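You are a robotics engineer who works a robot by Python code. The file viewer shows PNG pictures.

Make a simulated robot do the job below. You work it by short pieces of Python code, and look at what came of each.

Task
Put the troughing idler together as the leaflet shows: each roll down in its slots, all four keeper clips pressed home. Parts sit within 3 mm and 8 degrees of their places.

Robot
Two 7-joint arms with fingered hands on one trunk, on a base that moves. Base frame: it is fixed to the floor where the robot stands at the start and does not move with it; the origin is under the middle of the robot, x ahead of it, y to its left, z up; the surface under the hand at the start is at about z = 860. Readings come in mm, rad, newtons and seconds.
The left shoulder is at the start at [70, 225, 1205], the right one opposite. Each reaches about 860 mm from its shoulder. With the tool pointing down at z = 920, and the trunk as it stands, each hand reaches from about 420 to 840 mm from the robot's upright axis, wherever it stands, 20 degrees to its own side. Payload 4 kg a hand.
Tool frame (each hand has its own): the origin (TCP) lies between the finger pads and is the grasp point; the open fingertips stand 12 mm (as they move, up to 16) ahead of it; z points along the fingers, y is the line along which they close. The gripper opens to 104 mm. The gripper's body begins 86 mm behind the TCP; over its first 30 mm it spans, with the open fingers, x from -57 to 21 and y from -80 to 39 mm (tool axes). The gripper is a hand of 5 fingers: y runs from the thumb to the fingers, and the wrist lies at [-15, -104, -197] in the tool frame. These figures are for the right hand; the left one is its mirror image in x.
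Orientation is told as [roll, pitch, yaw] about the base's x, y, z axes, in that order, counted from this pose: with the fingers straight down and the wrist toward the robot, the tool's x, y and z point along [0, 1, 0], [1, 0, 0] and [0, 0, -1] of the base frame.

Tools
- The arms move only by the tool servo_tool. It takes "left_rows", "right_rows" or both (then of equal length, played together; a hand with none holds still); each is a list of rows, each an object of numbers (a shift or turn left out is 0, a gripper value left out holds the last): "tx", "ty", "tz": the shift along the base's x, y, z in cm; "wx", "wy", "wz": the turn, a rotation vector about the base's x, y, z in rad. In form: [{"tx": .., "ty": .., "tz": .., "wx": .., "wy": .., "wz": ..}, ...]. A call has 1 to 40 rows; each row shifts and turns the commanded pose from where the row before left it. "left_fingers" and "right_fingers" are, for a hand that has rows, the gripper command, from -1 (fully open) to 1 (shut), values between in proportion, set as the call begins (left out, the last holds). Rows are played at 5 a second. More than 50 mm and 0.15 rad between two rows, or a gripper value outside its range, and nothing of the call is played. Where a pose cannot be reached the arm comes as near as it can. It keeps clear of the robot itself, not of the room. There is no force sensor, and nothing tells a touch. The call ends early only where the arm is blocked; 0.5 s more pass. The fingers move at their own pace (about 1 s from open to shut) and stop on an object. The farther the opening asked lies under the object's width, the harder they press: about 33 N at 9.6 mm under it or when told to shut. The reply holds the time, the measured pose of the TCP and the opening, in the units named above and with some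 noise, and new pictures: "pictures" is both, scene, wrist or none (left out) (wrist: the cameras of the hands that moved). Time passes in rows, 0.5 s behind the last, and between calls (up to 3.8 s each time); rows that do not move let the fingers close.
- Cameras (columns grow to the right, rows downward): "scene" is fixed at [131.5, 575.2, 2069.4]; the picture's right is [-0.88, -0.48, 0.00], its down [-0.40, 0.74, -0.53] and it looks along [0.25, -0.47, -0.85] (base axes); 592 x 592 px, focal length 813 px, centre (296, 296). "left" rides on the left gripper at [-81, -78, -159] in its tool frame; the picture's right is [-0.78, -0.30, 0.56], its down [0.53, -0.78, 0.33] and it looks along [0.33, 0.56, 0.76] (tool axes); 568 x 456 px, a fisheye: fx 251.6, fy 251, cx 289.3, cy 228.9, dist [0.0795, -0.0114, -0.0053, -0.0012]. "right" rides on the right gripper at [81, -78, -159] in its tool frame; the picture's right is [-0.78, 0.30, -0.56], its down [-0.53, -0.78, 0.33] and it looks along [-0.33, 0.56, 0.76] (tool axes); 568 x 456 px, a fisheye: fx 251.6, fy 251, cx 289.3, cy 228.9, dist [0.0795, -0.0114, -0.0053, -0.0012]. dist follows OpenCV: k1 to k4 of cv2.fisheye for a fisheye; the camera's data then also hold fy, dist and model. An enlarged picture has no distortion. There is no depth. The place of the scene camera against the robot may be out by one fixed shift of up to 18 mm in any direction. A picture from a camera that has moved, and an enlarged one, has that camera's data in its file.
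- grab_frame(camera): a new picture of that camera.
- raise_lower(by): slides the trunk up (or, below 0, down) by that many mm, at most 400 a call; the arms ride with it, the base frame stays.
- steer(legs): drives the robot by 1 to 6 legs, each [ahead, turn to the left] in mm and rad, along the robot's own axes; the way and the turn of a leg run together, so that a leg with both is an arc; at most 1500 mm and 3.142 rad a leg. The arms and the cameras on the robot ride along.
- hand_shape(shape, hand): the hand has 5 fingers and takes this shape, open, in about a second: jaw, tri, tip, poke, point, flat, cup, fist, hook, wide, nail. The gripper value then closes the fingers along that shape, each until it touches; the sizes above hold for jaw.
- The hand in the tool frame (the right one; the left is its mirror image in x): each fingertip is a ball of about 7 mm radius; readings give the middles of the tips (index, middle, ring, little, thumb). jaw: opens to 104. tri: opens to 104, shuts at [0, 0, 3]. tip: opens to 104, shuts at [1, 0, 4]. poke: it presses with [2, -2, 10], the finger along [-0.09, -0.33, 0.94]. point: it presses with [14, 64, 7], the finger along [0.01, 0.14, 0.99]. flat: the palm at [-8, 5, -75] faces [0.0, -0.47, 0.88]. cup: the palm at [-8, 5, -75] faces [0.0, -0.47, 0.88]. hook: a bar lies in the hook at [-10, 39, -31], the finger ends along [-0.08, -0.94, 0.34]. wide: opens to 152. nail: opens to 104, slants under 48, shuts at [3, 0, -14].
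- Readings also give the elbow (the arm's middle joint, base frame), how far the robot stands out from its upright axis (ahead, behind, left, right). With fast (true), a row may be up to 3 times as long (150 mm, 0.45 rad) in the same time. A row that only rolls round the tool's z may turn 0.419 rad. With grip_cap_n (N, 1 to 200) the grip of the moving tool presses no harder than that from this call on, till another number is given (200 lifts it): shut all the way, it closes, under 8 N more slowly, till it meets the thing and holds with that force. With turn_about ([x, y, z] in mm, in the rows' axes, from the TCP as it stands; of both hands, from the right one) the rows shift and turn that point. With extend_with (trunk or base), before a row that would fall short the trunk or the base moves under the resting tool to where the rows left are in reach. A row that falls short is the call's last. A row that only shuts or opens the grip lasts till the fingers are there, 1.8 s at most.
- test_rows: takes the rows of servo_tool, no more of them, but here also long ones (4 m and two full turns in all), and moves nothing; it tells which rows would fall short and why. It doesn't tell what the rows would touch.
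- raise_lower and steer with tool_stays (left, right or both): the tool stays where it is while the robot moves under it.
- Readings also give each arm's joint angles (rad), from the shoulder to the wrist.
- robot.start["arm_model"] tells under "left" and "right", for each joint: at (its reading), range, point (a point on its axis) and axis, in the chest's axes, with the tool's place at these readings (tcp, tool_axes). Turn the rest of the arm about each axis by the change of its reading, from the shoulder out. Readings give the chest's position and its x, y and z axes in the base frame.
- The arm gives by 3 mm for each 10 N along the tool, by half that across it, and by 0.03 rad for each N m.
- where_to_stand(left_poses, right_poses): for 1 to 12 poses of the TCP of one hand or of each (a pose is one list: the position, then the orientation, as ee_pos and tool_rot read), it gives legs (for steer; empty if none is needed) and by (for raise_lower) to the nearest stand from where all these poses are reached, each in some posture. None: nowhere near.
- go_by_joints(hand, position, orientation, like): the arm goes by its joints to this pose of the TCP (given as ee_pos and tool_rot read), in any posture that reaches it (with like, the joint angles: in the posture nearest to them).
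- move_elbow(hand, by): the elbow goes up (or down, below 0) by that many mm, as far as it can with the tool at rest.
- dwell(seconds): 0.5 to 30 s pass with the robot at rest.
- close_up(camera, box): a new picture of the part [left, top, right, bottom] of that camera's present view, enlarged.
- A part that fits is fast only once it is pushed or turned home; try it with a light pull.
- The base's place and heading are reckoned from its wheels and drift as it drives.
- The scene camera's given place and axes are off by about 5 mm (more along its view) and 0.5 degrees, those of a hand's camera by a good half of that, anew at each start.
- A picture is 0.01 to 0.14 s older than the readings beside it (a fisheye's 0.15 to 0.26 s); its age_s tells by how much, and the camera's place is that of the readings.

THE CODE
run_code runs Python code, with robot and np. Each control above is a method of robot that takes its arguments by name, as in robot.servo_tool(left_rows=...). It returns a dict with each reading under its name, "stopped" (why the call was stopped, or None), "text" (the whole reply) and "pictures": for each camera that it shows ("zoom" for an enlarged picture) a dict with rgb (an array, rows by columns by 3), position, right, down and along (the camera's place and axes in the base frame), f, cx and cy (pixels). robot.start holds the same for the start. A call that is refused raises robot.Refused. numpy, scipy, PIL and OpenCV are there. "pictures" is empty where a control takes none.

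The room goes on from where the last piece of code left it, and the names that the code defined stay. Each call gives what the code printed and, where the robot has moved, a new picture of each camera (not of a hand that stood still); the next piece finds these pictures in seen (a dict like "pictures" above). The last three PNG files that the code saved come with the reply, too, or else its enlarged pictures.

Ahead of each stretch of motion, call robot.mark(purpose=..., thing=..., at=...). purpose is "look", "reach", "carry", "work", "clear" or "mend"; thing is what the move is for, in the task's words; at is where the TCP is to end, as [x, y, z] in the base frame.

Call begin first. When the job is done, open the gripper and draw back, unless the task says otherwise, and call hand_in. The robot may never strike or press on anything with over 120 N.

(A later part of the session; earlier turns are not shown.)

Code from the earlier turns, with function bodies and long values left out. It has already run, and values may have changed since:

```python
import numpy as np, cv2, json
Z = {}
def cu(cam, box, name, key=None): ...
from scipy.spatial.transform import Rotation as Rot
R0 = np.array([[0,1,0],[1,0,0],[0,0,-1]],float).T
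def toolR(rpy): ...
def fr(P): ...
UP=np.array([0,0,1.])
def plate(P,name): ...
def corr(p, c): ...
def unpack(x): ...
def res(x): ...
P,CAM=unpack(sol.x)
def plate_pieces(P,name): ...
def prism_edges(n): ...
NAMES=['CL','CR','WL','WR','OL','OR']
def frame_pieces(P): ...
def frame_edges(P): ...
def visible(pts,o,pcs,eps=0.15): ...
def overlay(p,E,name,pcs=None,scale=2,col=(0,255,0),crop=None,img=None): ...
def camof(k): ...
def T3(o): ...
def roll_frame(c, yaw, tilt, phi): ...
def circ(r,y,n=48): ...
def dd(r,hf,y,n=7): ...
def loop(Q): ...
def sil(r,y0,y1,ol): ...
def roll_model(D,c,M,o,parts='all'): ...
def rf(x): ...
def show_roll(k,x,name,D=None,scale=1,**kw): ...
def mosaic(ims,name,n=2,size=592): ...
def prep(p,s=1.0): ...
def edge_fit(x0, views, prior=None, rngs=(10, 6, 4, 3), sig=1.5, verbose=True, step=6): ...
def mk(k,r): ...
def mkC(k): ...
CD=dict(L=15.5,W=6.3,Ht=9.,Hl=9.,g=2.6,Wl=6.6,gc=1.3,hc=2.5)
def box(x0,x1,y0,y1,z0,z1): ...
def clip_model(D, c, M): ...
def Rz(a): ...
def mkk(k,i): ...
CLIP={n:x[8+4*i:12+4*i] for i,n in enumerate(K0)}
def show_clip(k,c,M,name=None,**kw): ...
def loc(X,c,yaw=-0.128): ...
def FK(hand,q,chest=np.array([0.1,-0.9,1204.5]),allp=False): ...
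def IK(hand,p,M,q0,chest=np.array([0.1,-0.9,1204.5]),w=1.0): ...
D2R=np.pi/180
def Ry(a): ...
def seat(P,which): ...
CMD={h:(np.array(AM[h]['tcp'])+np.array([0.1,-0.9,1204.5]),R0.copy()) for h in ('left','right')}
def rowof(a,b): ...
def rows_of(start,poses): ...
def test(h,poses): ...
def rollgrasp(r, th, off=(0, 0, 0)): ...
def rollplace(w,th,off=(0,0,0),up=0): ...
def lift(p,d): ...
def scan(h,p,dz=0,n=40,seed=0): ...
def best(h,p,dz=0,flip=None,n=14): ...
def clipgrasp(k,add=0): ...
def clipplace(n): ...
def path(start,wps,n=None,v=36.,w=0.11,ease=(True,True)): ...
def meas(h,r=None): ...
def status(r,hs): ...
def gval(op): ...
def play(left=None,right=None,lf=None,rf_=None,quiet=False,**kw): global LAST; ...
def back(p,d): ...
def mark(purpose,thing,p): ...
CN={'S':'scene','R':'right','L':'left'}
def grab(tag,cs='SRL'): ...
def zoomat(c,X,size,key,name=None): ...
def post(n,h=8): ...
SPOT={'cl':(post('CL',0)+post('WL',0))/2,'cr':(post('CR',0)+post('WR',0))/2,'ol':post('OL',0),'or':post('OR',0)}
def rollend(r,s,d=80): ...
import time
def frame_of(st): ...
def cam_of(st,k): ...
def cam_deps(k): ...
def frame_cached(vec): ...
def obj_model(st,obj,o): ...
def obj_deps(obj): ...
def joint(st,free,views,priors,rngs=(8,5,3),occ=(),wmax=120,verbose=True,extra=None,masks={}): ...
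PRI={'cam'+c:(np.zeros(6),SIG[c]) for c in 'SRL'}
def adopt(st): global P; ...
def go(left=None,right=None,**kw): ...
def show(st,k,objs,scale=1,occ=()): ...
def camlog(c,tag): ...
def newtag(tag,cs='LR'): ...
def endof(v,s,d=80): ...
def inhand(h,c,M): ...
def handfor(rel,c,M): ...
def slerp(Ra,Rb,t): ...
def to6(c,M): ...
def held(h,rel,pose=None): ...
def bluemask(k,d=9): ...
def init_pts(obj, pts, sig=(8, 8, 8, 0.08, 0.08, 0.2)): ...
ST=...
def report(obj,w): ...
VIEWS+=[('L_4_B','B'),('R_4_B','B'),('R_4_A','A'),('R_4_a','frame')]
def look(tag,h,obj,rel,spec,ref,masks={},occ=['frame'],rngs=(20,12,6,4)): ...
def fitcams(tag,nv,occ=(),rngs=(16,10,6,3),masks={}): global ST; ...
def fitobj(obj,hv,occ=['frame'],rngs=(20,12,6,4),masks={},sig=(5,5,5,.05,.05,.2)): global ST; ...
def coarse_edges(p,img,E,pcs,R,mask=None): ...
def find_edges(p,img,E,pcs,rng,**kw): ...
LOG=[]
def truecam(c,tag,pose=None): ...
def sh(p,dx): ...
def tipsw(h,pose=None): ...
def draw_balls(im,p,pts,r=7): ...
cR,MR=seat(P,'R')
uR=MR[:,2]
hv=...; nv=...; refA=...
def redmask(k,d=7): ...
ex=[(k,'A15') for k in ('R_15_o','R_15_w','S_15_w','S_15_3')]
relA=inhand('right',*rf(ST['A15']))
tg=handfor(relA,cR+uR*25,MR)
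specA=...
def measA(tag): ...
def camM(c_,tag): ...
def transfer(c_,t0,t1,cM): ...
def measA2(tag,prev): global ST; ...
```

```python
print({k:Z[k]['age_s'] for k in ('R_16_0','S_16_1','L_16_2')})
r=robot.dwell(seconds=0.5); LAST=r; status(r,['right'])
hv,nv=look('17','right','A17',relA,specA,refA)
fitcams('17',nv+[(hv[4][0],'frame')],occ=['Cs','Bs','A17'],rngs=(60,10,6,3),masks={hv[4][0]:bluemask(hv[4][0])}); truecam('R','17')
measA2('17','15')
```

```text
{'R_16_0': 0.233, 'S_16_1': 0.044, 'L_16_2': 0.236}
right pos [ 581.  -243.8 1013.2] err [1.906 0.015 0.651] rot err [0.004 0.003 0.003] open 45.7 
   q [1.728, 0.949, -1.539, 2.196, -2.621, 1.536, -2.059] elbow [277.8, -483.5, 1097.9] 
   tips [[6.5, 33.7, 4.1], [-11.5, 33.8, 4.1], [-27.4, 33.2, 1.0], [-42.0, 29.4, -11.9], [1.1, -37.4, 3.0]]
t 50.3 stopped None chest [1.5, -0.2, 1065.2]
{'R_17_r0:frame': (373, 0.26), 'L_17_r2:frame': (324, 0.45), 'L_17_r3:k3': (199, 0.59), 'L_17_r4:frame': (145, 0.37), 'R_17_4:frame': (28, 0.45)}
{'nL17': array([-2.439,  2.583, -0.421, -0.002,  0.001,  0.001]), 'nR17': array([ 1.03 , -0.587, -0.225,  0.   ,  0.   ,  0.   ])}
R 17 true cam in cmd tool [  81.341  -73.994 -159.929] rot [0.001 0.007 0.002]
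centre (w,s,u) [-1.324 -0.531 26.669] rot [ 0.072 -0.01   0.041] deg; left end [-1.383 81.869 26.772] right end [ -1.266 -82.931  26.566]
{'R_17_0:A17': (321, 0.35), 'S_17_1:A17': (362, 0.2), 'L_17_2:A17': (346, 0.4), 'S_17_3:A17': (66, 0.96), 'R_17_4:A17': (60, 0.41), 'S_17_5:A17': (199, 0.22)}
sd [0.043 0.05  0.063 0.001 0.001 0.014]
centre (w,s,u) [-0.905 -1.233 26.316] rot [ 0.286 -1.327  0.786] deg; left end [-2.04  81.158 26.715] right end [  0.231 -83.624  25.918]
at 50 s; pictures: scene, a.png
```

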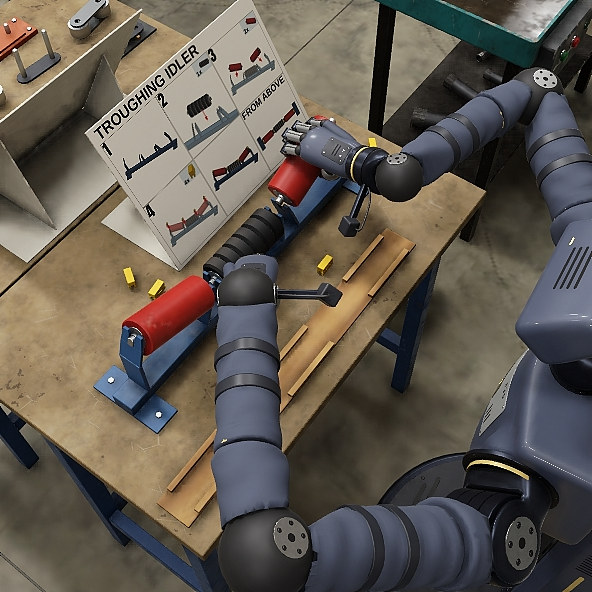

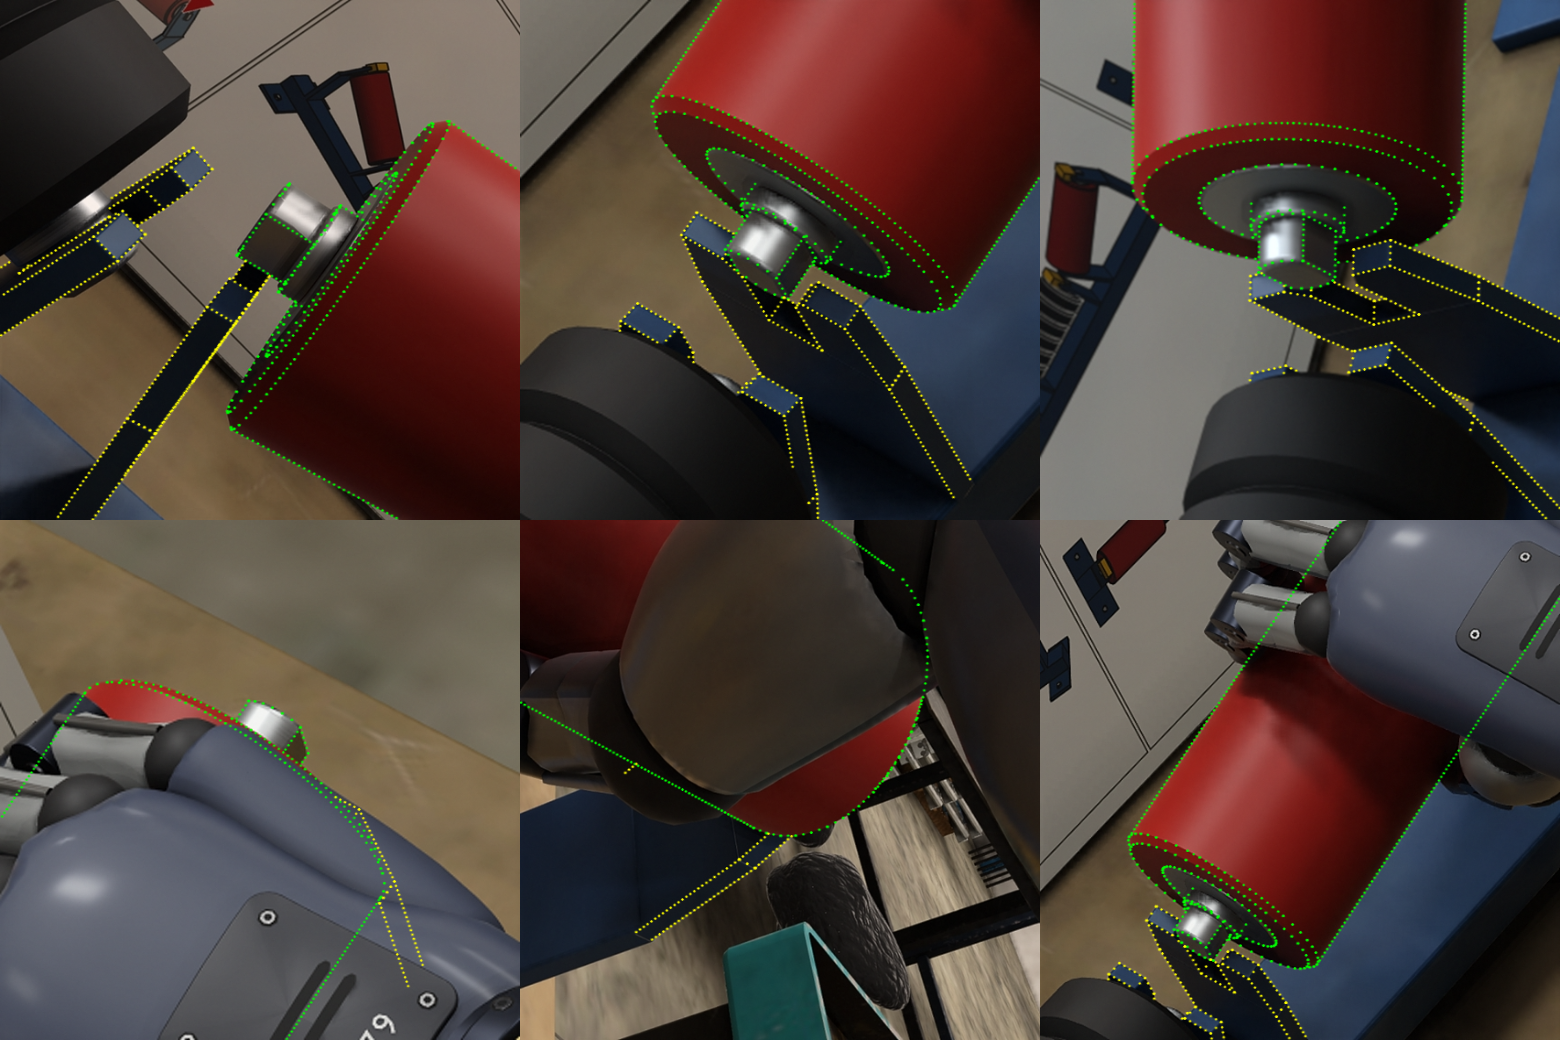

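```python
relA=inhand('right',*rf(ST['A17']))
mid=handfor(relA,cR+uR*23,MR); tg=handfor(relA,cR-uR*1.2,MR)
mark('carry','red wing roll',tg)
pr=[handfor(relA,cR+uR*24.5,MR)]; pr+=path(pr[0],[tg],v=5.5)
r=go(right=pr+[tg])
relA=inhand('right',cR,MR)
specA=[('R',lambda v:endof(v,1),60),('S',lambda v:endof(v,1),70),('L',lambda v:endof(v,1),70),('S',lambda v:endof(v,-1),70),('R',lambda v:endof(v,-1)-uR*22,80),('S',lambda v:v[:3]+MR[:,1]*30,110)]
hv,nv=look('18','right','A18',relA,specA,refA)
fitcams('18',nv,occ=['Cs','Bs','A18'],rngs=(60,10,6,3)); truecam('R','18')
measA2('18','17')
```

```text
right pos [ 578.5 -250.1  988.3] err [-0.605  1.902  1.971] rot err [ 0.001  0.001 -0.001] open 45.5 
   q [1.695, 0.962, -1.588, 2.203, -2.672, 1.532, -2.018] elbow [276.0, -483.7, 1092.4] 
   tips [[6.5, 33.7, 4.1], [-11.5, 33.8, 4.1], [-27.4, 33.2, 1.0], [-42.0, 29.4, -11.9], [1.1, -37.4, 3.0]]
t 52.4 stopped None chest [1.1, -0.6, 1066.6]
{'R_18_r0:frame': (393, 0.33), 'R_18_r1:k3': (188, 0.56), 'L_18_r2:frame': (323, 0.48), 'L_18_r3:k3': (204, 0.51), 'L_18_r4:frame': (145, 0.34)}
{'nL18': array([-3.392,  3.086,  0.455, -0.002, -0.   ,  0.002]), 'nR18': array([ 0.373, -2.456, -2.253,  0.001, -0.001, -0.   ])}
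R 18 true cam in cmd tool [  82.534  -74.049 -161.313] rot [-0.003  0.004  0.005]
centre (w,s,u) [-0.667  0.518  0.626] rot [-0.096 -0.214 -0.208] deg; left end [-0.368 82.917  0.489] right end [ -0.966 -81.881   0.763]
{'R_18_0:A18': (301, 0.41), 'S_18_1:A18': (302, 0.33), 'L_18_2:A18': (277, 0.47), 'S_18_3:A18': (95, 0.43), 'R_18_4:A18': (60, 0.4), 'S_18_5:A18': (183, 0.27)}
sd [0.043 0.054 0.064 0.001 0.001 0.025]
centre (w,s,u) [-0.363  0.562  0.28 ] rot [-0.131  2.346 -0.114] deg; left end [-0.203 82.962  0.089] right end [ -0.523 -81.837   0.472]
at 52 s; pictures: scene, right, a.png
```

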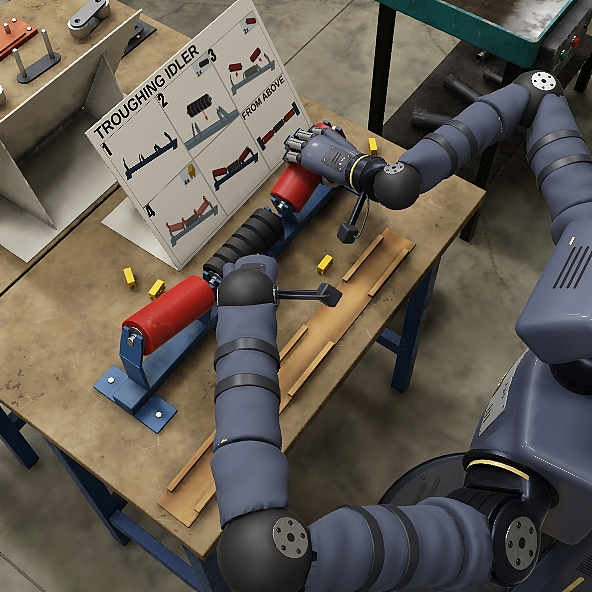

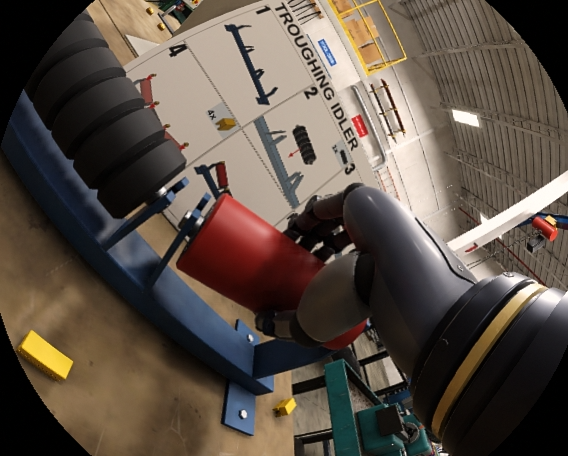

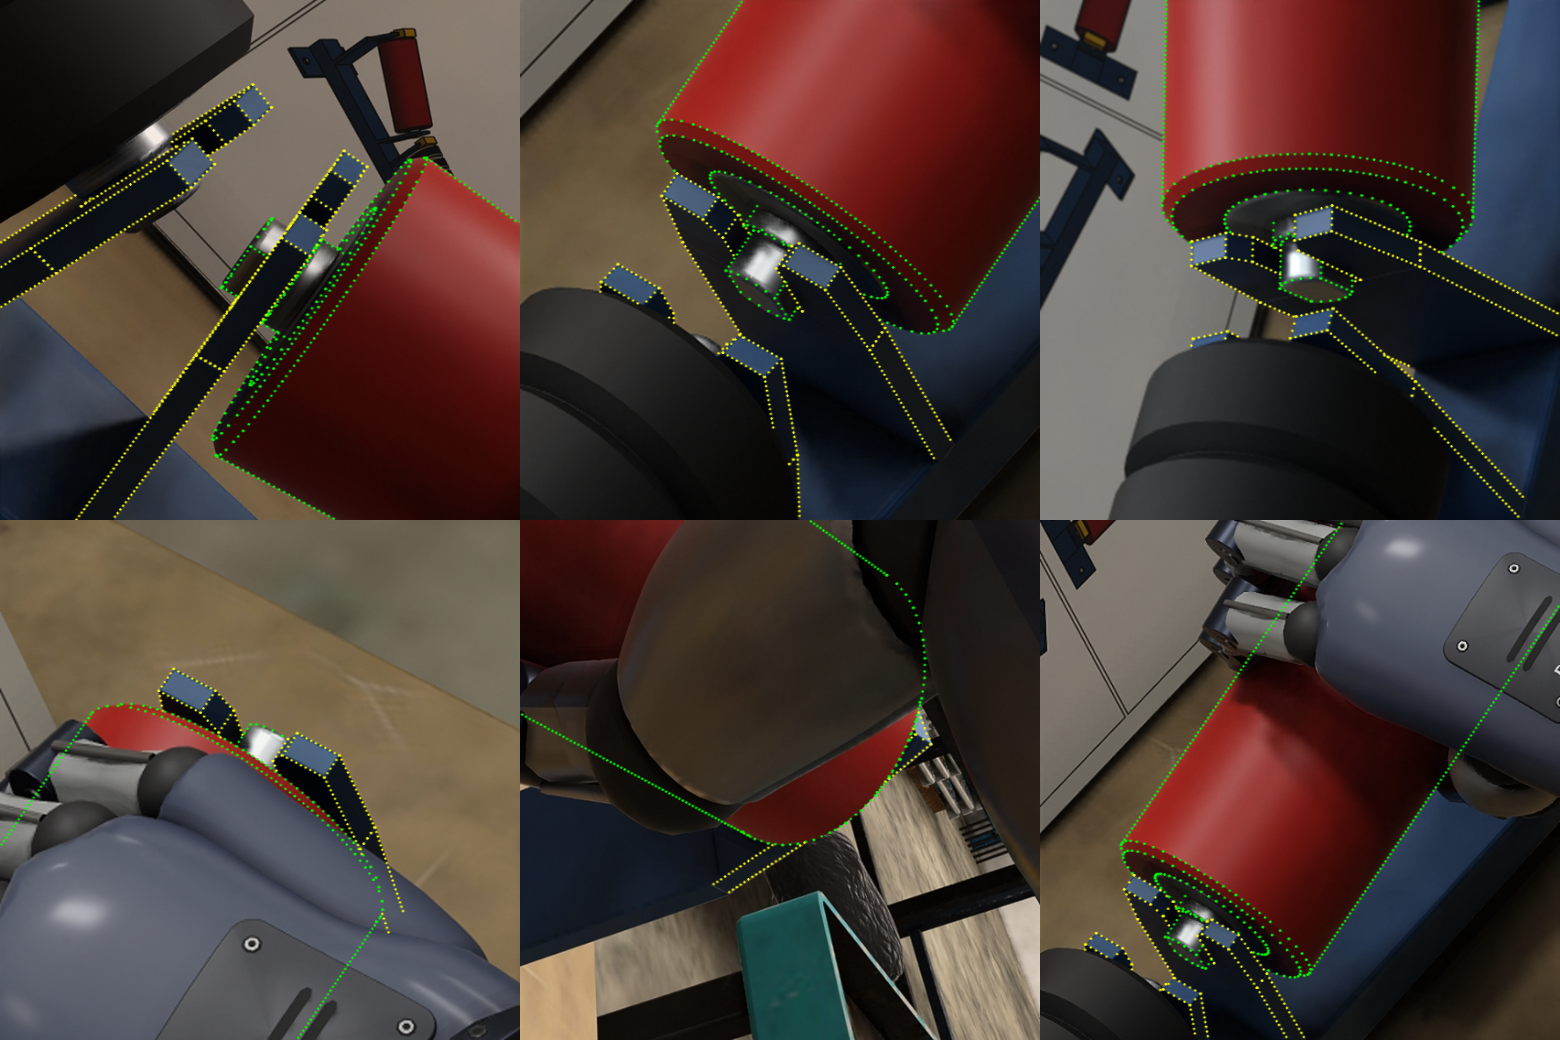

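```python
ST['As']=ST['A18'].copy()
mark('reach','keeper clip',CMD['left'])
r=robot.hand_shape(shape='tip',hand='left'); LAST=r; status(r,['left'])
grab('19'); newtag('19'); ST['nL19']=ST['nL18'].copy()
zoomat('L',CMD['left'][0]-CMD['left'][1][:,2]*25,130,'L_19_h','a'); zoomat('S',CMD['left'][0]+UP*100,300,'S_19_h','b')
zoomat('L',CMD['right'][0]-CMD['right'][1][:,2]*100,260,'L_19_r','c')
```

```text
left pos [ 481.    59.9 1039.9] err [ 1.  -0.1 -0.1] rot err [ 0.002  0.    -0.004] open 95.3 
   q [2.381, 0.656, -2.054, 1.866, 2.203, -0.829, -0.042] elbow [262.6, 413.4, 1257.9] 
   tips [[0.2, 55.7, 3.0], [9.4, -3.1, -44.9], [25.1, -7.4, -52.0], [37.3, -8.8, -55.9], [-0.1, -59.1, 1.9]]
t 53.3 stopped None chest [1.1, -0.6, 1066.6]
at 53 s; pictures: scene, left, a.png, b.png, c.png
```

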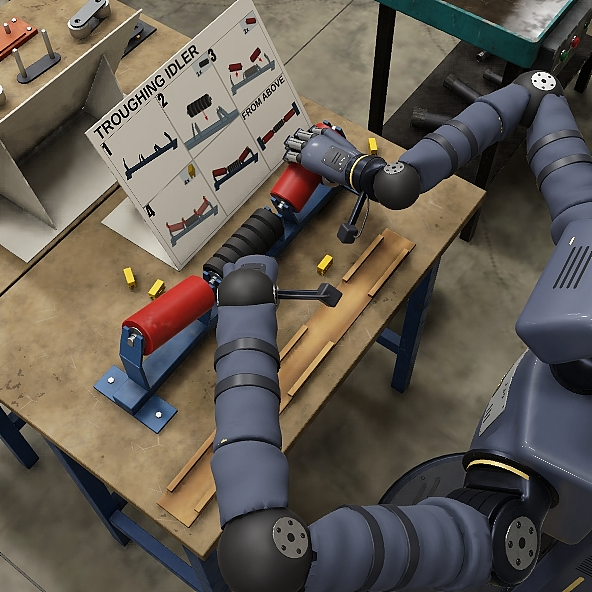

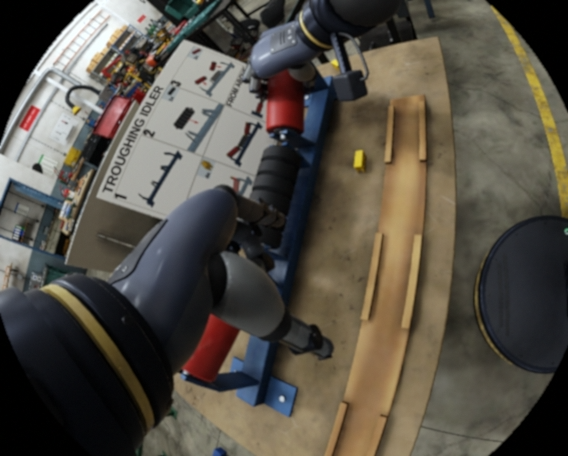

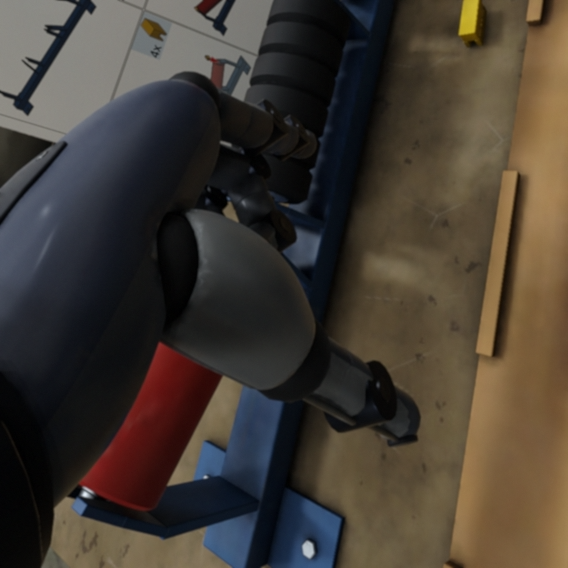

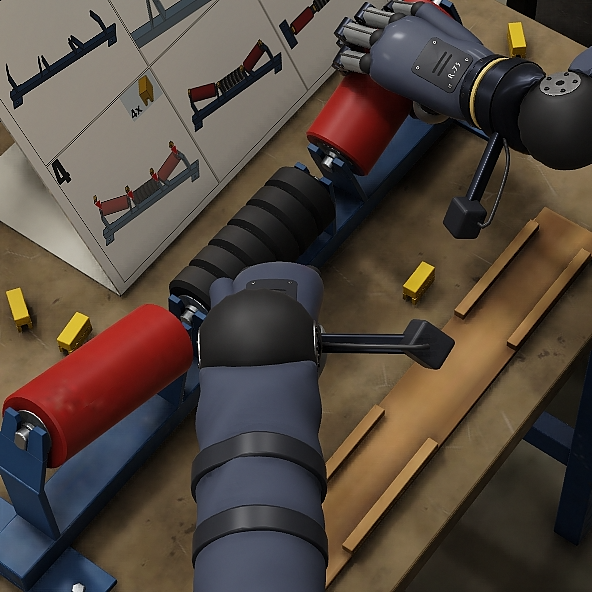

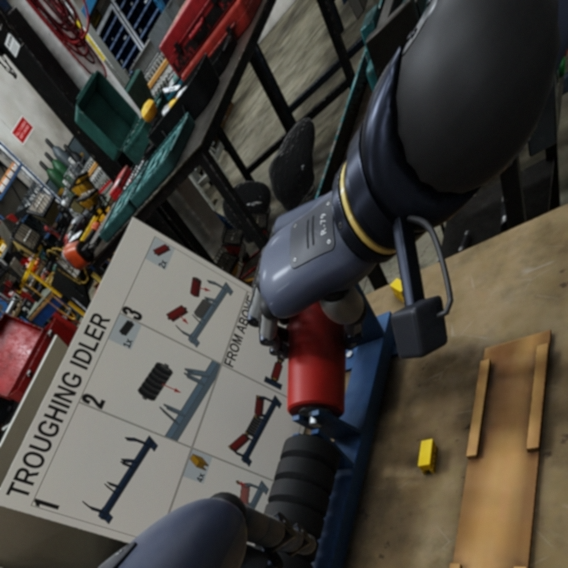

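```python
ZT=860.6
def spheres(h,o=42):
    def seg(a,b,ra,rb,n=4): return [(np.array(a)+(np.array(b)-np.array(a))*t,ra+(rb-ra)*t) for t in np.linspace(0,1,n)]
    G={}
    G['itip']=[(np.array([0,o/2+7,4.]),7)]; G['ttip']=[(np.array([0,-o/2-7,3.]),7)]
    G['index']=seg((1,o/2+10,-5),(2,o/2+14,-14),8,9,2)+seg((2,o/2+14,-14),(4,o/4+33,-38),9,10)+seg((4,o/4+33,-38),(8,32,-75),10,12)
    G['curl']=sum([seg((x,32-d,-78-d/2),(x,34-d,-38-d),12,10)+seg((x,34-d,-38-d),(x,8-d/2,-32-d),10,9) for x,d in((-10,0),(-27,4),(-44,12))],[])
    G['thumb']=seg((0,-o/2-9,-6),(0,-o/2-10,-15),8,10,2)+seg((0,-o/2-10,-15),(0,-o/4-30,-45),10,13)+seg((0,-o/4-30,-50),(0,-30,-85),18,22)
    G['palm']=seg((-17,2,-105),(-15,-40,-135),38,36)+seg((-15,-40,-135),(-15,-104,-197),36,46)
    cc=np.array([81,-78,-159.])-12*np.array([-.33,.56,.76])
    G['cam']=[(cc,24)]+seg(cc,(-15,-75,-165),9,9,6)
    mir=np.array([-1,1,1]) if h=='left' else np.ones(3)
    return {k:(np.array([s[0] for s in v])*mir,np.array([s[1] for s in v])) for k,v in G.items()}
LF=[np.array([715.,-22,862]),np.array([667.,-436,862]),np.array([860.,-39,1128])]
def sdf(X):
    out={'table':X[:,2]-ZT}
    for o in ('Cs','Bs','As'):
        c_,M_=rf(ST[o]); Y=(X-c_)@M_; cf=3.9 if o=='Cs' else 2.
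        a=np.hypot(Y[:,0],Y[:,2])-31.4+cf*1.7; b=np.abs(Y[:,1])-74.4+cf*1.7
        out[o]=np.hypot(np.maximum(a,0),np.maximum(b,0))+np.minimum(np.maximum(a,b),0)-cf*1.7
    def bx(c_,M_,hs): q=np.abs((X-c_)@M_)-hs; return np.linalg.norm(np.maximum(q,0),axis=1)+np.minimum(q.max(1),0)
    for n in NAMES:
        c_,ew,up,nn=plate(P,n); Mp=np.stack([ew,nn,up],1)
        out[n]=np.minimum(bx(c_+up*12.6,Mp,np.array([18.5,2.4,12.6])),bx(c_-up*20,Mp,np.array([20.7,2.4,20])))
    o,ew,es=fr(P); Mf=np.stack([ew,es,UP],1)
    out['beam']=np.minimum(bx(o+UP*878,Mf,np.array([21,305,17])),np.minimum(*[bx(o+es*s*265+UP*935,Mf,np.array([21,18,45])) for s in(1,-1)]))
    e1=LF[1]-LF[0]; e2=LF[2]-LF[0]; Ml=np.stack([e1/np.linalg.norm(e1),e2/np.linalg.norm(e2),np.cross(e1,e2)/np.linalg.norm(np.cross(e1,e2))],1)
    out['leaflet']=bx(LF[0]+e1/2+e2/2,Ml,np.array([np.linalg.norm(e1)/2,np.linalg.norm(e2)/2,3]))
    return out
def clear(h,poses,o=42,lim=18):
    res_={}
    for p in (poses if isinstance(poses,list) else [poses]):
        for g,(Cc,rr) in spheres(h,o).items():
            for k,d in sdf(Cc@p[1].T+p[0]).items():
                v=float((d-rr).min())
                if v<lim and v<res_.get(g+'-'+k,99): res_[g+'-'+k]=round(v,1)
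    return res_
def Rx(a): return Rot.from_rotvec([a,0,0]).as_matrix()
HG=6.0   # height of the pinch over the channel's roof
def pinch(c_,M_,lean=0,pitch=0):
    Mt=M_@R0@Ry(lean*D2R)@Rx(pitch*D2R); return c_+M_[:,2]*HG-Mt[:,2]*3.5,Mt
def kpose(k): return np.array([*ST[k][:2],ZT+CD['Hl']]),Rz(ST[k][3])
def kseat(n,up_=0):
    c_,ew,up,nn=plate(P,n); return c_+up*(P['Hs']+up_),np.stack([ew,nn,up],1)
print({k:ST[k] for k in CLIP})
for h,k,n,leans in (('right','k4','OR',(0,10,20)),('left','k3','CR',(0,10)),('left','k2','CL',(-10,-5,0,5)),('left','k1','OL',(-15,-10,0,10))):
    for l in leans:
        print(h,k,'lean',l,'pick',clear(h,pinch(*kpose(k),l),44),'\n      place',n,clear(h,pinch(*kseat(n),l),31))
for pt in (-8,8): print('k2 pitch',pt,clear('left',pinch(*kpose('k2'),-5,pt),44))
```

```text
{'k1': array([781.489,  35.319, 870.761,  -0.707]), 'k2': array([725.845,  33.08 , 870.684,  -1.54 ]), 'k3': array([ 494.473, -154.39 ,  870.372,   -1.648]), 'k4': array([ 543.385, -444.703,  871.071,   -0.967])}
right k4 lean 0 pick {'itip-table': 7.6, 'ttip-table': 8.6, 'index-table': 15.6, 'thumb-table': 16.6, 'cam-As': -3.4, 'cam-OR': -4.1} 
      place OR {'itip-As': 2.5, 'itip-OR': -0.2, 'ttip-As': 2.5, 'ttip-OR': 0.7, 'index-As': 5.8, 'index-OR': 8.1, 'thumb-As': 6.2, 'thumb-OR': 8.6}
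right k4 lean 10 pick {'itip-table': 7.6, 'ttip-table': 8.6, 'index-table': 15.6, 'thumb-table': 16.4, 'cam-OR': 17.0} 
      place OR {'itip-As': 2.4, 'itip-OR': -0.2, 'ttip-As': 2.6, 'ttip-OR': 0.6, 'index-As': 6.8, 'index-OR': 8.2, 'thumb-As': 7.3, 'thumb-OR': 8.5}
right k4 lean 20 pick {'itip-table': 7.6, 'ttip-table': 8.6, 'index-table': 15.4, 'thumb-table': 16.0} 
      place OR {'itip-As': 2.3, 'itip-OR': -0.2, 'ttip-As': 2.7, 'ttip-OR': 0.6, 'index-As': 7.8, 'index-OR': 8.0, 'thumb-As': 8.3, 'thumb-OR': 8.1}
left k3 lean 0 pick {'itip-table': 7.6, 'ttip-table': 8.6, 'index-table': 15.6, 'curl-As': 12.0, 'thumb-table': 16.6} 
      place CR {'itip-Cs': 2.7, 'itip-As': 17.9, 'itip-CR': -0.2, 'itip-WR': 9.0, 'ttip-Cs': 3.1, 'ttip-As': 17.5, 'ttip-CR': 0.7, 'ttip-WR': 9.0, 'index-Cs': 7.9, 'index-As': 15.5, 'index-CR': 8.1, 'index-WR': 10.3, 'thumb-Cs': 7.4, 'thumb-As': 15.8, 'thumb-CR': 8.6, 'thumb-WR': 11.2}
left k3 lean 10 pick {'itip-table': 7.6, 'ttip-table': 8.6, 'index-table': 15.3, 'thumb-table': 16.4} 
      place CR {'itip-Cs': 2.7, 'itip-As': 17.9, 'itip-CR': -0.2, 'itip-WR': 9.1, 'ttip-Cs': 3.2, 'ttip-As': 17.4, 'ttip-CR': 0.6, 'ttip-WR': 8.9, 'index-Cs': 8.8, 'index-As': 13.9, 'index-CR': 7.9, 'index-WR': 9.0, 'thumb-Cs': 8.4, 'thumb-As': 12.9, 'thumb-CR': 8.5, 'thumb-WR': 9.8}
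left k2 lean -10 pick {'itip-table': 7.6, 'ttip-table': 8.6, 'index-table': 15.6, 'index-leaflet': 7.2, 'curl-leaflet': 14.9, 'thumb-table': 16.4} 
      place CL {'itip-Cs': 3.1, 'itip-Bs': 17.9, 'itip-CL': -0.2, 'itip-WL': 9.1, 'ttip-Cs': 3.6, 'ttip-Bs': 17.6, 'ttip-CL': 0.6, 'ttip-WL': 8.9, 'index-Cs': 7.9, 'index-Bs': 15.9, 'index-CL': 8.2, 'index-WL': 10.7, 'curl-Bs': 2.0, 'thumb-Cs': 8.8, 'thumb-Bs': 13.0, 'thumb-CL': 8.5, 'thumb-WL': 9.8}
left k2 lean -5 pick {'itip-table': 7.6, 'ttip-table': 8.6, 'index-table': 15.6, 'index-leaflet': 9.0, 'curl-leaflet': 14.6, 'thumb-table': 16.5, 'cam-Bs': 14.3} 
      place CL {'itip-Cs': 3.1, 'itip-Bs': 17.9, 'itip-CL': -0.2, 'itip-WL': 9.0, 'ttip-Cs': 3.6, 'ttip-Bs': 17.6, 'ttip-CL': 0.7, 'ttip-WL': 8.9, 'index-Cs': 7.4, 'index-Bs': 16.6, 'index-CL': 8.2, 'index-WL': 11.3, 'curl-Bs': 7.3, 'thumb-Cs': 8.3, 'thumb-Bs': 14.4, 'thumb-CL': 8.6, 'thumb-WL': 10.5}
left k2 lean 0 pick {'itip-table': 7.6, 'ttip-table': 8.6, 'index-table': 15.6, 'index-leaflet': 10.2, 'curl-leaflet': 14.8, 'thumb-table': 16.6, 'cam-Bs': 5.2} 
      place CL {'itip-Cs': 3.2, 'itip-Bs': 17.8, 'itip-CL': -0.2, 'itip-WL': 9.0, 'ttip-Cs': 3.5, 'ttip-Bs': 17.6, 'ttip-CL': 0.7, 'ttip-WL': 9.0, 'index-Cs': 6.9, 'index-Bs': 17.3, 'index-CL': 8.1, 'index-WL': 11.9, 'curl-Bs': 11.0, 'thumb-Cs': 7.7, 'thumb-Bs': 15.9, 'thumb-CL': 8.6, 'thumb-WL': 11.2}
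left k2 lean 5 pick {'itip-table': 7.6, 'ttip-table': 8.6, 'index-table': 15.5, 'index-leaflet': 11.0, 'curl-leaflet': 15.5, 'thumb-table': 16.5, 'cam-Bs': -2.0} 
      place CL {'itip-Cs': 3.2, 'itip-Bs': 17.8, 'itip-CL': -0.2, 'itip-WL': 8.9, 'ttip-Cs': 3.5, 'ttip-Bs': 17.7, 'ttip-CL': 0.7, 'ttip-WL': 9.0, 'index-Cs': 6.4, 'index-CL': 8.0, 'index-WL': 12.4, 'curl-Bs': 14.3, 'thumb-Cs': 7.2, 'thumb-Bs': 16.9, 'thumb-CL': 8.6, 'thumb-WL': 11.9}
left k1 lean -15 pick {'itip-table': 7.6, 'ttip-table': 8.6, 'index-table': 15.6, 'thumb-table': 16.3} 
      place OL {'itip-Bs': 2.3, 'itip-OL': -0.2, 'ttip-Bs': 2.8, 'ttip-OL': 0.6, 'index-Bs': 7.3, 'index-OL': 8.1, 'thumb-Bs': 8.2, 'thumb-OL': 8.3}
left k1 lean -10 pick {'itip-table': 7.6, 'ttip-table': 8.6, 'index-table': 15.6, 'thumb-table': 16.4} 
      place OL {'itip-Bs': 2.3, 'itip-OL': -0.2, 'ttip-Bs': 2.8, 'ttip-OL': 0.6, 'index-Bs': 6.8, 'index-OL': 8.2, 'thumb-Bs': 7.7, 'thumb-OL': 8.5}
left k1 lean 0 pick {'itip-table': 7.6, 'ttip-table': 8.6, 'index-table': 15.6, 'thumb-table': 16.6} 
      place OL {'itip-Bs': 2.4, 'itip-OL': -0.2, 'ttip-Bs': 2.7, 'ttip-OL': 0.7, 'index-Bs': 5.8, 'index-OL': 8.1, 'thumb-Bs': 6.6, 'thumb-OL': 8.6}
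left k1 lean 10 pick {'itip-table': 7.6, 'ttip-table': 8.6, 'index-table': 15.3, 'thumb-table': 16.4} 
      place OL {'itip-Bs': 2.5, 'itip-OL': -0.2, 'ttip-Bs': 2.6, 'ttip-OL': 0.6, 'index-Bs': 4.7, 'index-OL': 7.9, 'thumb-Bs': 5.5, 'thumb-OL': 8.5}
k2 pitch -8 {'itip-table': 11.6, 'ttip-table': 4.6, 'index-leaflet': 14.6, 'thumb-table': 12.2, 'cam-Bs': -6.3, 'cam-OL': 17.9}
k2 pitch 8 {'itip-table': 3.6, 'ttip-table': 12.6, 'index-table': 11.1, 'index-leaflet': 3.2, 'curl-leaflet': 8.1, 'palm-leaflet': 11.9}
at 53 s; pictures: none, as the robot has not moved
```

```python
HG=7.0
p0=CMD['right']; p1=(p0[0]-p0[1][:,1]*1.0,p0[1])
g4=pinch(*kpose('k4'),18); hi4=lift(g4,115)
wps=[back(p1,30),back(p1,58),(np.array([505,-290,1060.]),slerp(p1[1],hi4[1],.4)),(np.array([520,-410,1030.]),slerp(p1[1],hi4[1],.9)),hi4]
pr=path(p1,wps,w=.125); print(len(pr),clear('right',pr[3:],86,lim=30))
t=robot.test_rows(right_rows=rows_of(CMD['right'],pr+[g4]))['text']; print(t)
if t.startswith('every row'):
    mark('clear','red wing roll',back(p1,58))
    play(right=[p1],rf_=gval(86),quiet=True)
    mark('reach','keeper clip',hi4)
    play(right=pr)
    r=robot.hand_shape(shape='tip',hand='right'); LAST=r; status(r,['right'])
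```

```text
15 {}
every row is in reach
right fingertips at the last pose, as now bent (base frame): [[567.0, -467.0, 878.0], [555.0, -477.0, 873.0], [540.0, -486.0, 870.0], [523.0, -493.0, 878.0], [523.0, -413.0, 877.0]]
right pos [ 541.9 -443.4  996.3] err [-0.595  1.917  1.286] rot err [-0.001 -0.004 -0.   ] open 84.6 
   q [1.627, 1.344, -1.279, 1.894, -2.084, 1.557, -1.599] elbow [161.2, -544.0, 1076.2] 
   tips [[6.7, 49.6, 3.9], [-11.7, 49.8, 3.8], [-28.5, 50.2, 0.1], [-42.4, 51.9, -15.7], [-0.1, -50.2, 2.6]]
t 59.1 stopped None chest [0.2, -0.4, 1066.1]
right pos [ 541.9 -443.3  996.3] err [-0.595  2.017  1.286] rot err [ 0.001 -0.004 -0.001] open 103.7 
   q [1.627, 1.344, -1.279, 1.894, -2.084, 1.559, -1.599] elbow [161.2, -544.0, 1076.2] 
   tips [[0.2, 57.2, 1.7], [-9.0, -4.0, -44.6], [-24.7, -7.2, -53.2], [-36.1, -10.3, -54.7], [0.0, -58.5, 2.7]]
t 60.1 stopped None chest [0.2, -0.4, 1066.1]
at 60 s; pictures: scene, right
```

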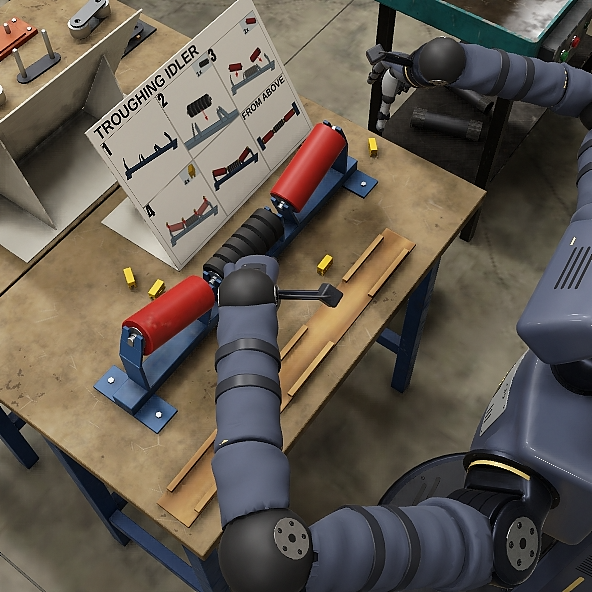

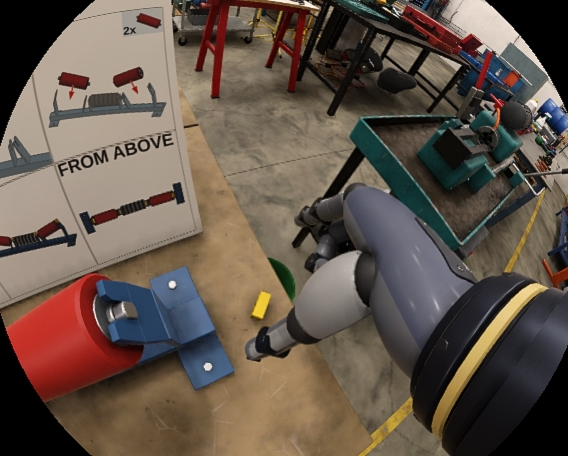

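```python
grab('20'); newtag('20')
zoomat('R',SPOT['or'],65,'R_20_or'); zoomat('R',ST['k4'][:3],45,'R_20_k4'); zoomat('S',ST['k4'][:3],45,'S_20_k4'); zoomat('S',SPOT['or'],70,'S_20_or'); zoomat('S',SPOT['cr'],75,'S_20_cr')
fitcams('20',[('R_20_or','frame'),('R_20_k4','k4')],occ=['As'],rngs=(60,10,6,3)); truecam('R','20')
fitobj('As',[('R_20_or','As'),('S_20_or','As'),('S_20_cr','As')],rngs=(12,6,4),occ=['frame','Cs']); report('As','R')
cu('right',[75,175,195,245],'b')
mosaic([show(ST,'R_20_or',['As','frame']),show(ST,'S_20_or',['As','frame']),show(ST,'R_20_k4',['k4']),show(ST,'S_20_k4',['k4'])],'a')
for tg_,o in (('17','A17'),):
    p_,M_=camM('R',tg_); l=[x for x in LOG if x[0]=='R' and x[1]==tg_][0]; print('roll in cmd tool',l[2]+l[3]@M_.T@(ST[o][:3]-p_))
```

```text
{'R_20_or:frame': (174, 0.45), 'R_20_k4:k4': (207, 0.43)}
{'nR20': array([-2.463,  1.987, -2.414, -0.002,  0.001,  0.001])}
R 20 true cam in cmd tool [  83.113  -81.08  -158.262] rot [-0.004  0.005  0.005]
{'R_20_or:As': (346, 0.34), 'S_20_or:As': (177, 0.19), 'S_20_cr:As': (260, 0.3)}
sd [0.047 0.097 0.09  0.001 0.002 0.029]
centre (w,s,u) [-0.186  0.422 -0.161] rot [-0.229  0.915 -0.134] deg; left end [ 0.005 82.821 -0.492] right end [ -0.377 -81.978   0.17 ]
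roll in cmd tool [0.863 0.522 7.122]
at 65 s; pictures: b.png, a.png
```

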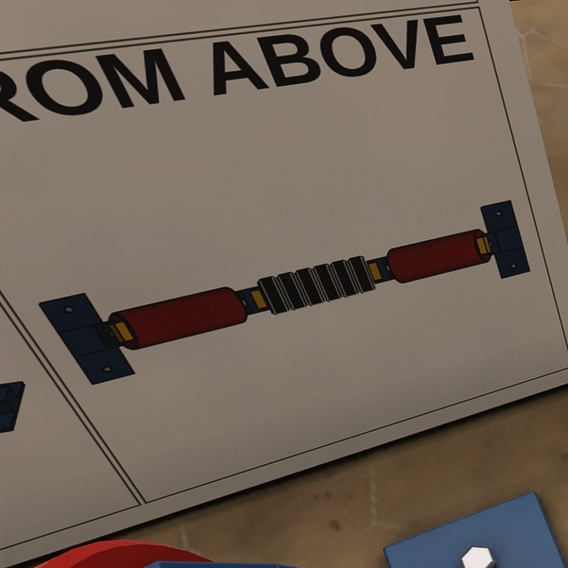

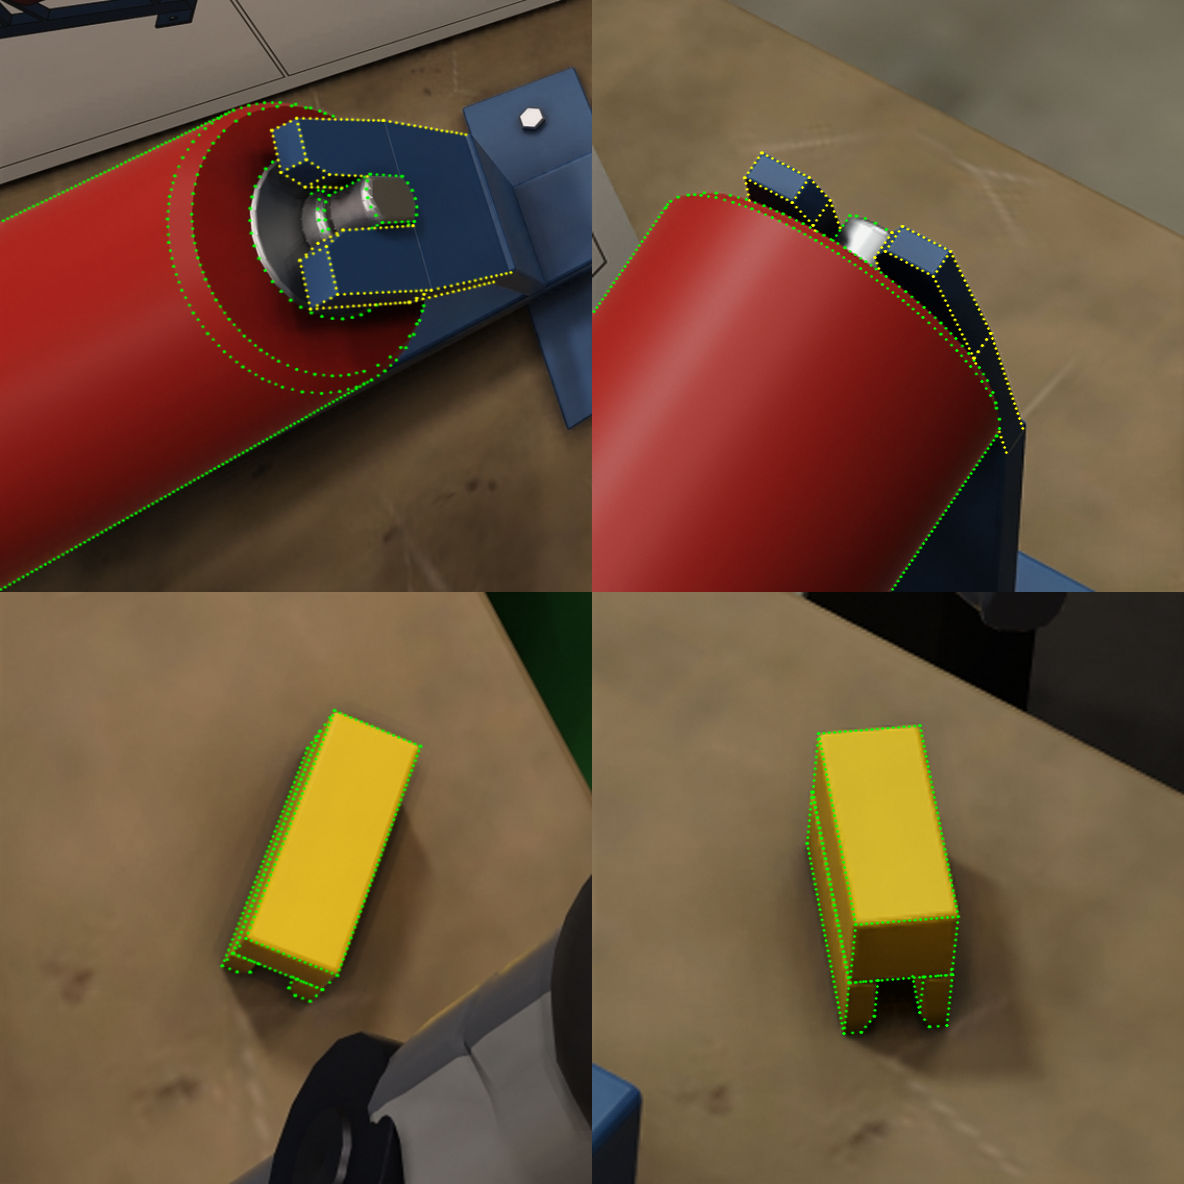

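```python
base=[v for v in VIEWS]
more=[('L_8_B','B'),('L_8_A','A'),('L_8_cl','frame'),('L_8_k3','k3'),('R_8_a','frame'),('R_8_A','A'),
('L_7_r0','B'),('L_7_r1','A'),('L_7_r2','frame'),('L_9_r0','A'),('L_9_r1','k3'),('L_9_r2','frame'),('L_12_r0','frame'),('R_12_r2','A'),('R_12_r3','frame'),
('R_13_A','A'),('R_13_cr','frame'),('R_13_or','frame'),('R_13_k3','k3'),('L_13_A','A'),('L_13_cr','frame'),('L_13_or','frame'),('L_13_ol','frame'),('L_13_k3','k3'),('S_13_or','frame'),
('R_14_r0','k3'),('R_14_r1','frame'),('R_17_r0','frame'),('R_18_r0','frame'),('R_18_r1','k3'),('R_20_or','frame'),('R_20_k4','k4'),('S_20_k4','k4'),('L_18_r2','frame'),('L_18_r3','k3'),('L_18_r4','frame')]
allv=base+more
tags=sorted(set(d for k,o in allv for d in cam_deps(k) if d[0]=='n'))
pri=dict(PRI)
for t_ in tags: pri[t_]=(np.zeros(6),np.array([.9,.9,.9,.001,.001,.001])*(3.5 if t_ in('nL1','nR1','nL2','nL4','nL8') else 1))
free=['frame','RD','camS','camR','camL','A','B','C','k1','k2','k3','k4']+tags
t0=time.time()
S3,sd=joint(ST,free,allv,pri,rngs=(3,3),verbose=False); print(time.time()-t0)
np.set_printoptions(precision=4)
for k in free:
    print(k,S3[k] if k!='frame' else (S3[k],S3[k][:5]-ST[k][:5]),sd[k][:3] if k[0] in 'cf' else '')
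np.set_printoptions(precision=3)
```

```text
9.028186082839966
frame (array([603.5504, -72.9232,  -0.1256,  82.6127, 938.3379,   4.8813,  25.2911,  35.6783,  41.4213,  11.7701,   2.9026,   4.9028, 894.5664, 108.9749, 946.5839,
         0.3489, 165.2641,  33.6915]), array([-2.3431, -1.8419, -0.0009,  0.1415, -0.1109])) [0.4652 0.5962 0.0009]
RD [31.5203 74.5004  1.9706 18.9118 74.5086  8.9185 78.7781  7.3666  5.449  87.5321] 
camS [-1.665   4.4526  4.3382  0.001  -0.0121 -0.0037] [0.9049 0.706  1.0365]
camR [ 1.3735  0.6979  1.2178 -0.0013 -0.0027  0.0015] [0.58   0.5681 0.5795]
camL [-2.2433 -1.5802 -1.5566 -0.0024  0.0004 -0.0008] [0.5943 0.5605 0.5634]
A [ 412.1989 -198.9641  898.2477   -0.126     0.0001    0.9563] 
B [441.5593  32.7654 898.0778  -0.1262  -0.0001  -1.5011] 
C [470.905  264.5444 898.0851  -0.1254   0.0002  -0.6375] 
k1 [779.5234  33.519  870.5625  -0.7094] 
k2 [723.7911  31.3378 870.4893  -1.5404] 
k3 [ 491.8542 -156.1083  870.3222   -1.6492] 
k4 [ 540.6431 -447.1098  870.7662   -0.9666] 
nL0 [ 2.0533  0.2923  0.4636 -0.0002 -0.0003 -0.0008] 
nL1 [ 1.4437 -0.4936 -0.6428  0.0009  0.0013 -0.0007] 
nL12 [ 0.028  -0.5287  0.4165  0.0001 -0.     -0.0001] 
nL13 [-0.1777 -0.2287 -0.3851  0.0001  0.      0.0015] 
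nL18 [-1.2612  0.5001  1.0571 -0.0006 -0.      0.0009] 
nL2 [-0.8048 -1.6592 -1.3298  0.001   0.0022 -0.0005] 
nL3 [ 0.1178 -1.5025 -1.1218  0.0004 -0.0001 -0.0015] 
nL4 [ 2.194   0.0226  1.6715  0.0002 -0.0005  0.0003] 
nL7 [-1.6166  0.5838  0.2933 -0.0005  0.0001 -0.0006] 
nL8 [ 0.2961 -0.8189 -0.372  -0.001   0.001  -0.001 ] 
nL9 [ 0.1467  0.8044 -0.8089  0.0005  0.      0.0007] 
nR0 [ 0.4399  1.8257 -0.2449 -0.0001 -0.0002  0.0004] 
nR1 [-1.6776  0.6525  2.1151  0.002  -0.0006  0.0004] 
nR12 [ 0.4194 -0.2697  1.0307  0.      0.0006  0.0003] 
nR13 [-0.1627 -0.9152  0.2681 -0.0007 -0.0002  0.0003] 
nR14 [ 0.179  -0.5222  0.2861  0.0005 -0.      0.0005] 
nR17 [ 0.7037  0.3423  0.336   0.0001  0.0001 -0.0002] 
nR18 [ 0.0158 -1.4089 -1.7893  0.0004 -0.0005 -0.0001] 
nR20 [-0.3595  1.2636 -0.6548 -0.0012  0.0006  0.0002] 
nR4 [ 0.0623 -0.956   0.8732  0.0008 -0.0001 -0.0005] 
nR8 [-0.8828  0.7285 -0.1682 -0.     -0.0005 -0.0009]
at 65 s; pictures: none, as the robot has not moved
```

```python
old={o:(seat(P,w)[1].T@(ST[o][:3]-seat(P,w)[0])) for o,w in (('Cs','C'),('Bs','L'),('As','R'))}
ST=S3; adopt(ST)
for o,w in (('Cs','C'),('Bs','L'),('As','R')):
    c_,M_=seat(P,w); ST[o]=to6(c_+M_[:,1]*old[o][1],M_)
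SPOT={'cl':(post('CL',0)+post('WL',0))/2,'cr':(post('CR',0)+post('WR',0))/2,'ol':post('OL',0),'or':post('OR',0)}
ZT=861.4; LF=[x+np.array([-2,-2,0]) for x in LF]
def mount(c_):
    s=1 if c_=='R' else -1
    al=np.array([-.3337*s,.5557,.7615]); rt=np.array([-.776,.297*s,-.5563*s]); dn=np.cross(al,rt)
    U,_,Vt=np.linalg.svd(np.stack([rt,dn,al],1)); return np.array([81.*s,-78,-159]),U@Vt
def toolpose(c_,tag,v=True):
    p=corr(Z[f'{c_}_{tag}_full'],ST['n'+c_+tag]); Mc=np.stack([p['right'],p['down'],p['along']],1); t,Mm=mount(c_)
    R=Mc@Mm.T; pos=p['position']-R@t; m=CMD[CN[c_]]
    if v: print(c_,tag,'true tool - cmd (tool axes)',m[1].T@(pos-m[0]),'rot',Rot.from_matrix(m[1].T@R).as_rotvec(),'| meas - cmd',m[1].T@(meas(CN[c_])[0]-m[0]))
    return pos,R
toolpose('R','20'); toolpose('L','18')
g4=pinch(*kpose('k4'),18); pre=lift(g4,9)
pr=path(CMD['right'],[lift(g4,45),pre],v=26); print(clear('right',pr,48))
mark('reach','keeper clip',g4)
r=go(right=pr+[pre],rf_=gval(48))
grab('21'); newtag('21')
zoomat('R',SPOT['or'],65,'R_21_or'); zoomat('R',ST['k4'][:3]+UP*8,60,'R_21_k4'); zoomat('S',ST['k4'][:3]+UP*10,70,'S_21_k4'); zoomat('L',ST['k4'][:3]+UP*10,70,'L_21_k4')
fitcams('21',[('R_21_k4','k4')],rngs=(60,10,6,3)); tp=toolpose('R','21')
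mosaic([draw_balls(show(ST,k,['k4']),cam_of(ST,k),tipsw('right',tp)[[0,4]]) for k in ('R_21_k4','S_21_k4')],'a',size=760)
```

```text
R 20 true tool - cmd (tool axes) [ 1.3   -2.768 -1.171] rot [-0.002  0.004  0.   ] | meas - cmd [ 1.021 -1.998 -1.021]
L 18 true tool - cmd (tool axes) [-0.252  1.296  0.029] rot [0.004 0.003 0.003] | meas - cmd [ 0.09  -0.756 -0.4  ]
{'itip-table': 17.6}
right pos [ 540.6 -446.1  890.6] err [0.847 1.624 0.786] rot err [-0.001 -0.005 -0.   ] open 47.2 
   q [1.415, 1.405, -1.377, 1.955, -2.234, 1.321, -1.45] elbow [146.8, -545.7, 1059.6] 
   tips [[0.2, 30.9, 4.6], [-9.4, -3.5, -46.8], [-25.5, -6.5, -55.5], [-36.6, -8.3, -62.4], [-0.2, -32.5, 2.8]]
t 67.2 stopped None chest [0.3, -0.5, 1066.1]
{'R_21_k4:k4': (30, 1.18)}
{'nR21': array([ 1.034, -5.744,  2.148,  0.001,  0.   , -0.   ])}
R 21 true tool - cmd (tool axes) [ 3.985  5.007 -1.714] rot [-0.004  0.002  0.   ] | meas - cmd [ 1.784 -0.856 -0.247]
at 69 s; pictures: scene, right, a.png
```

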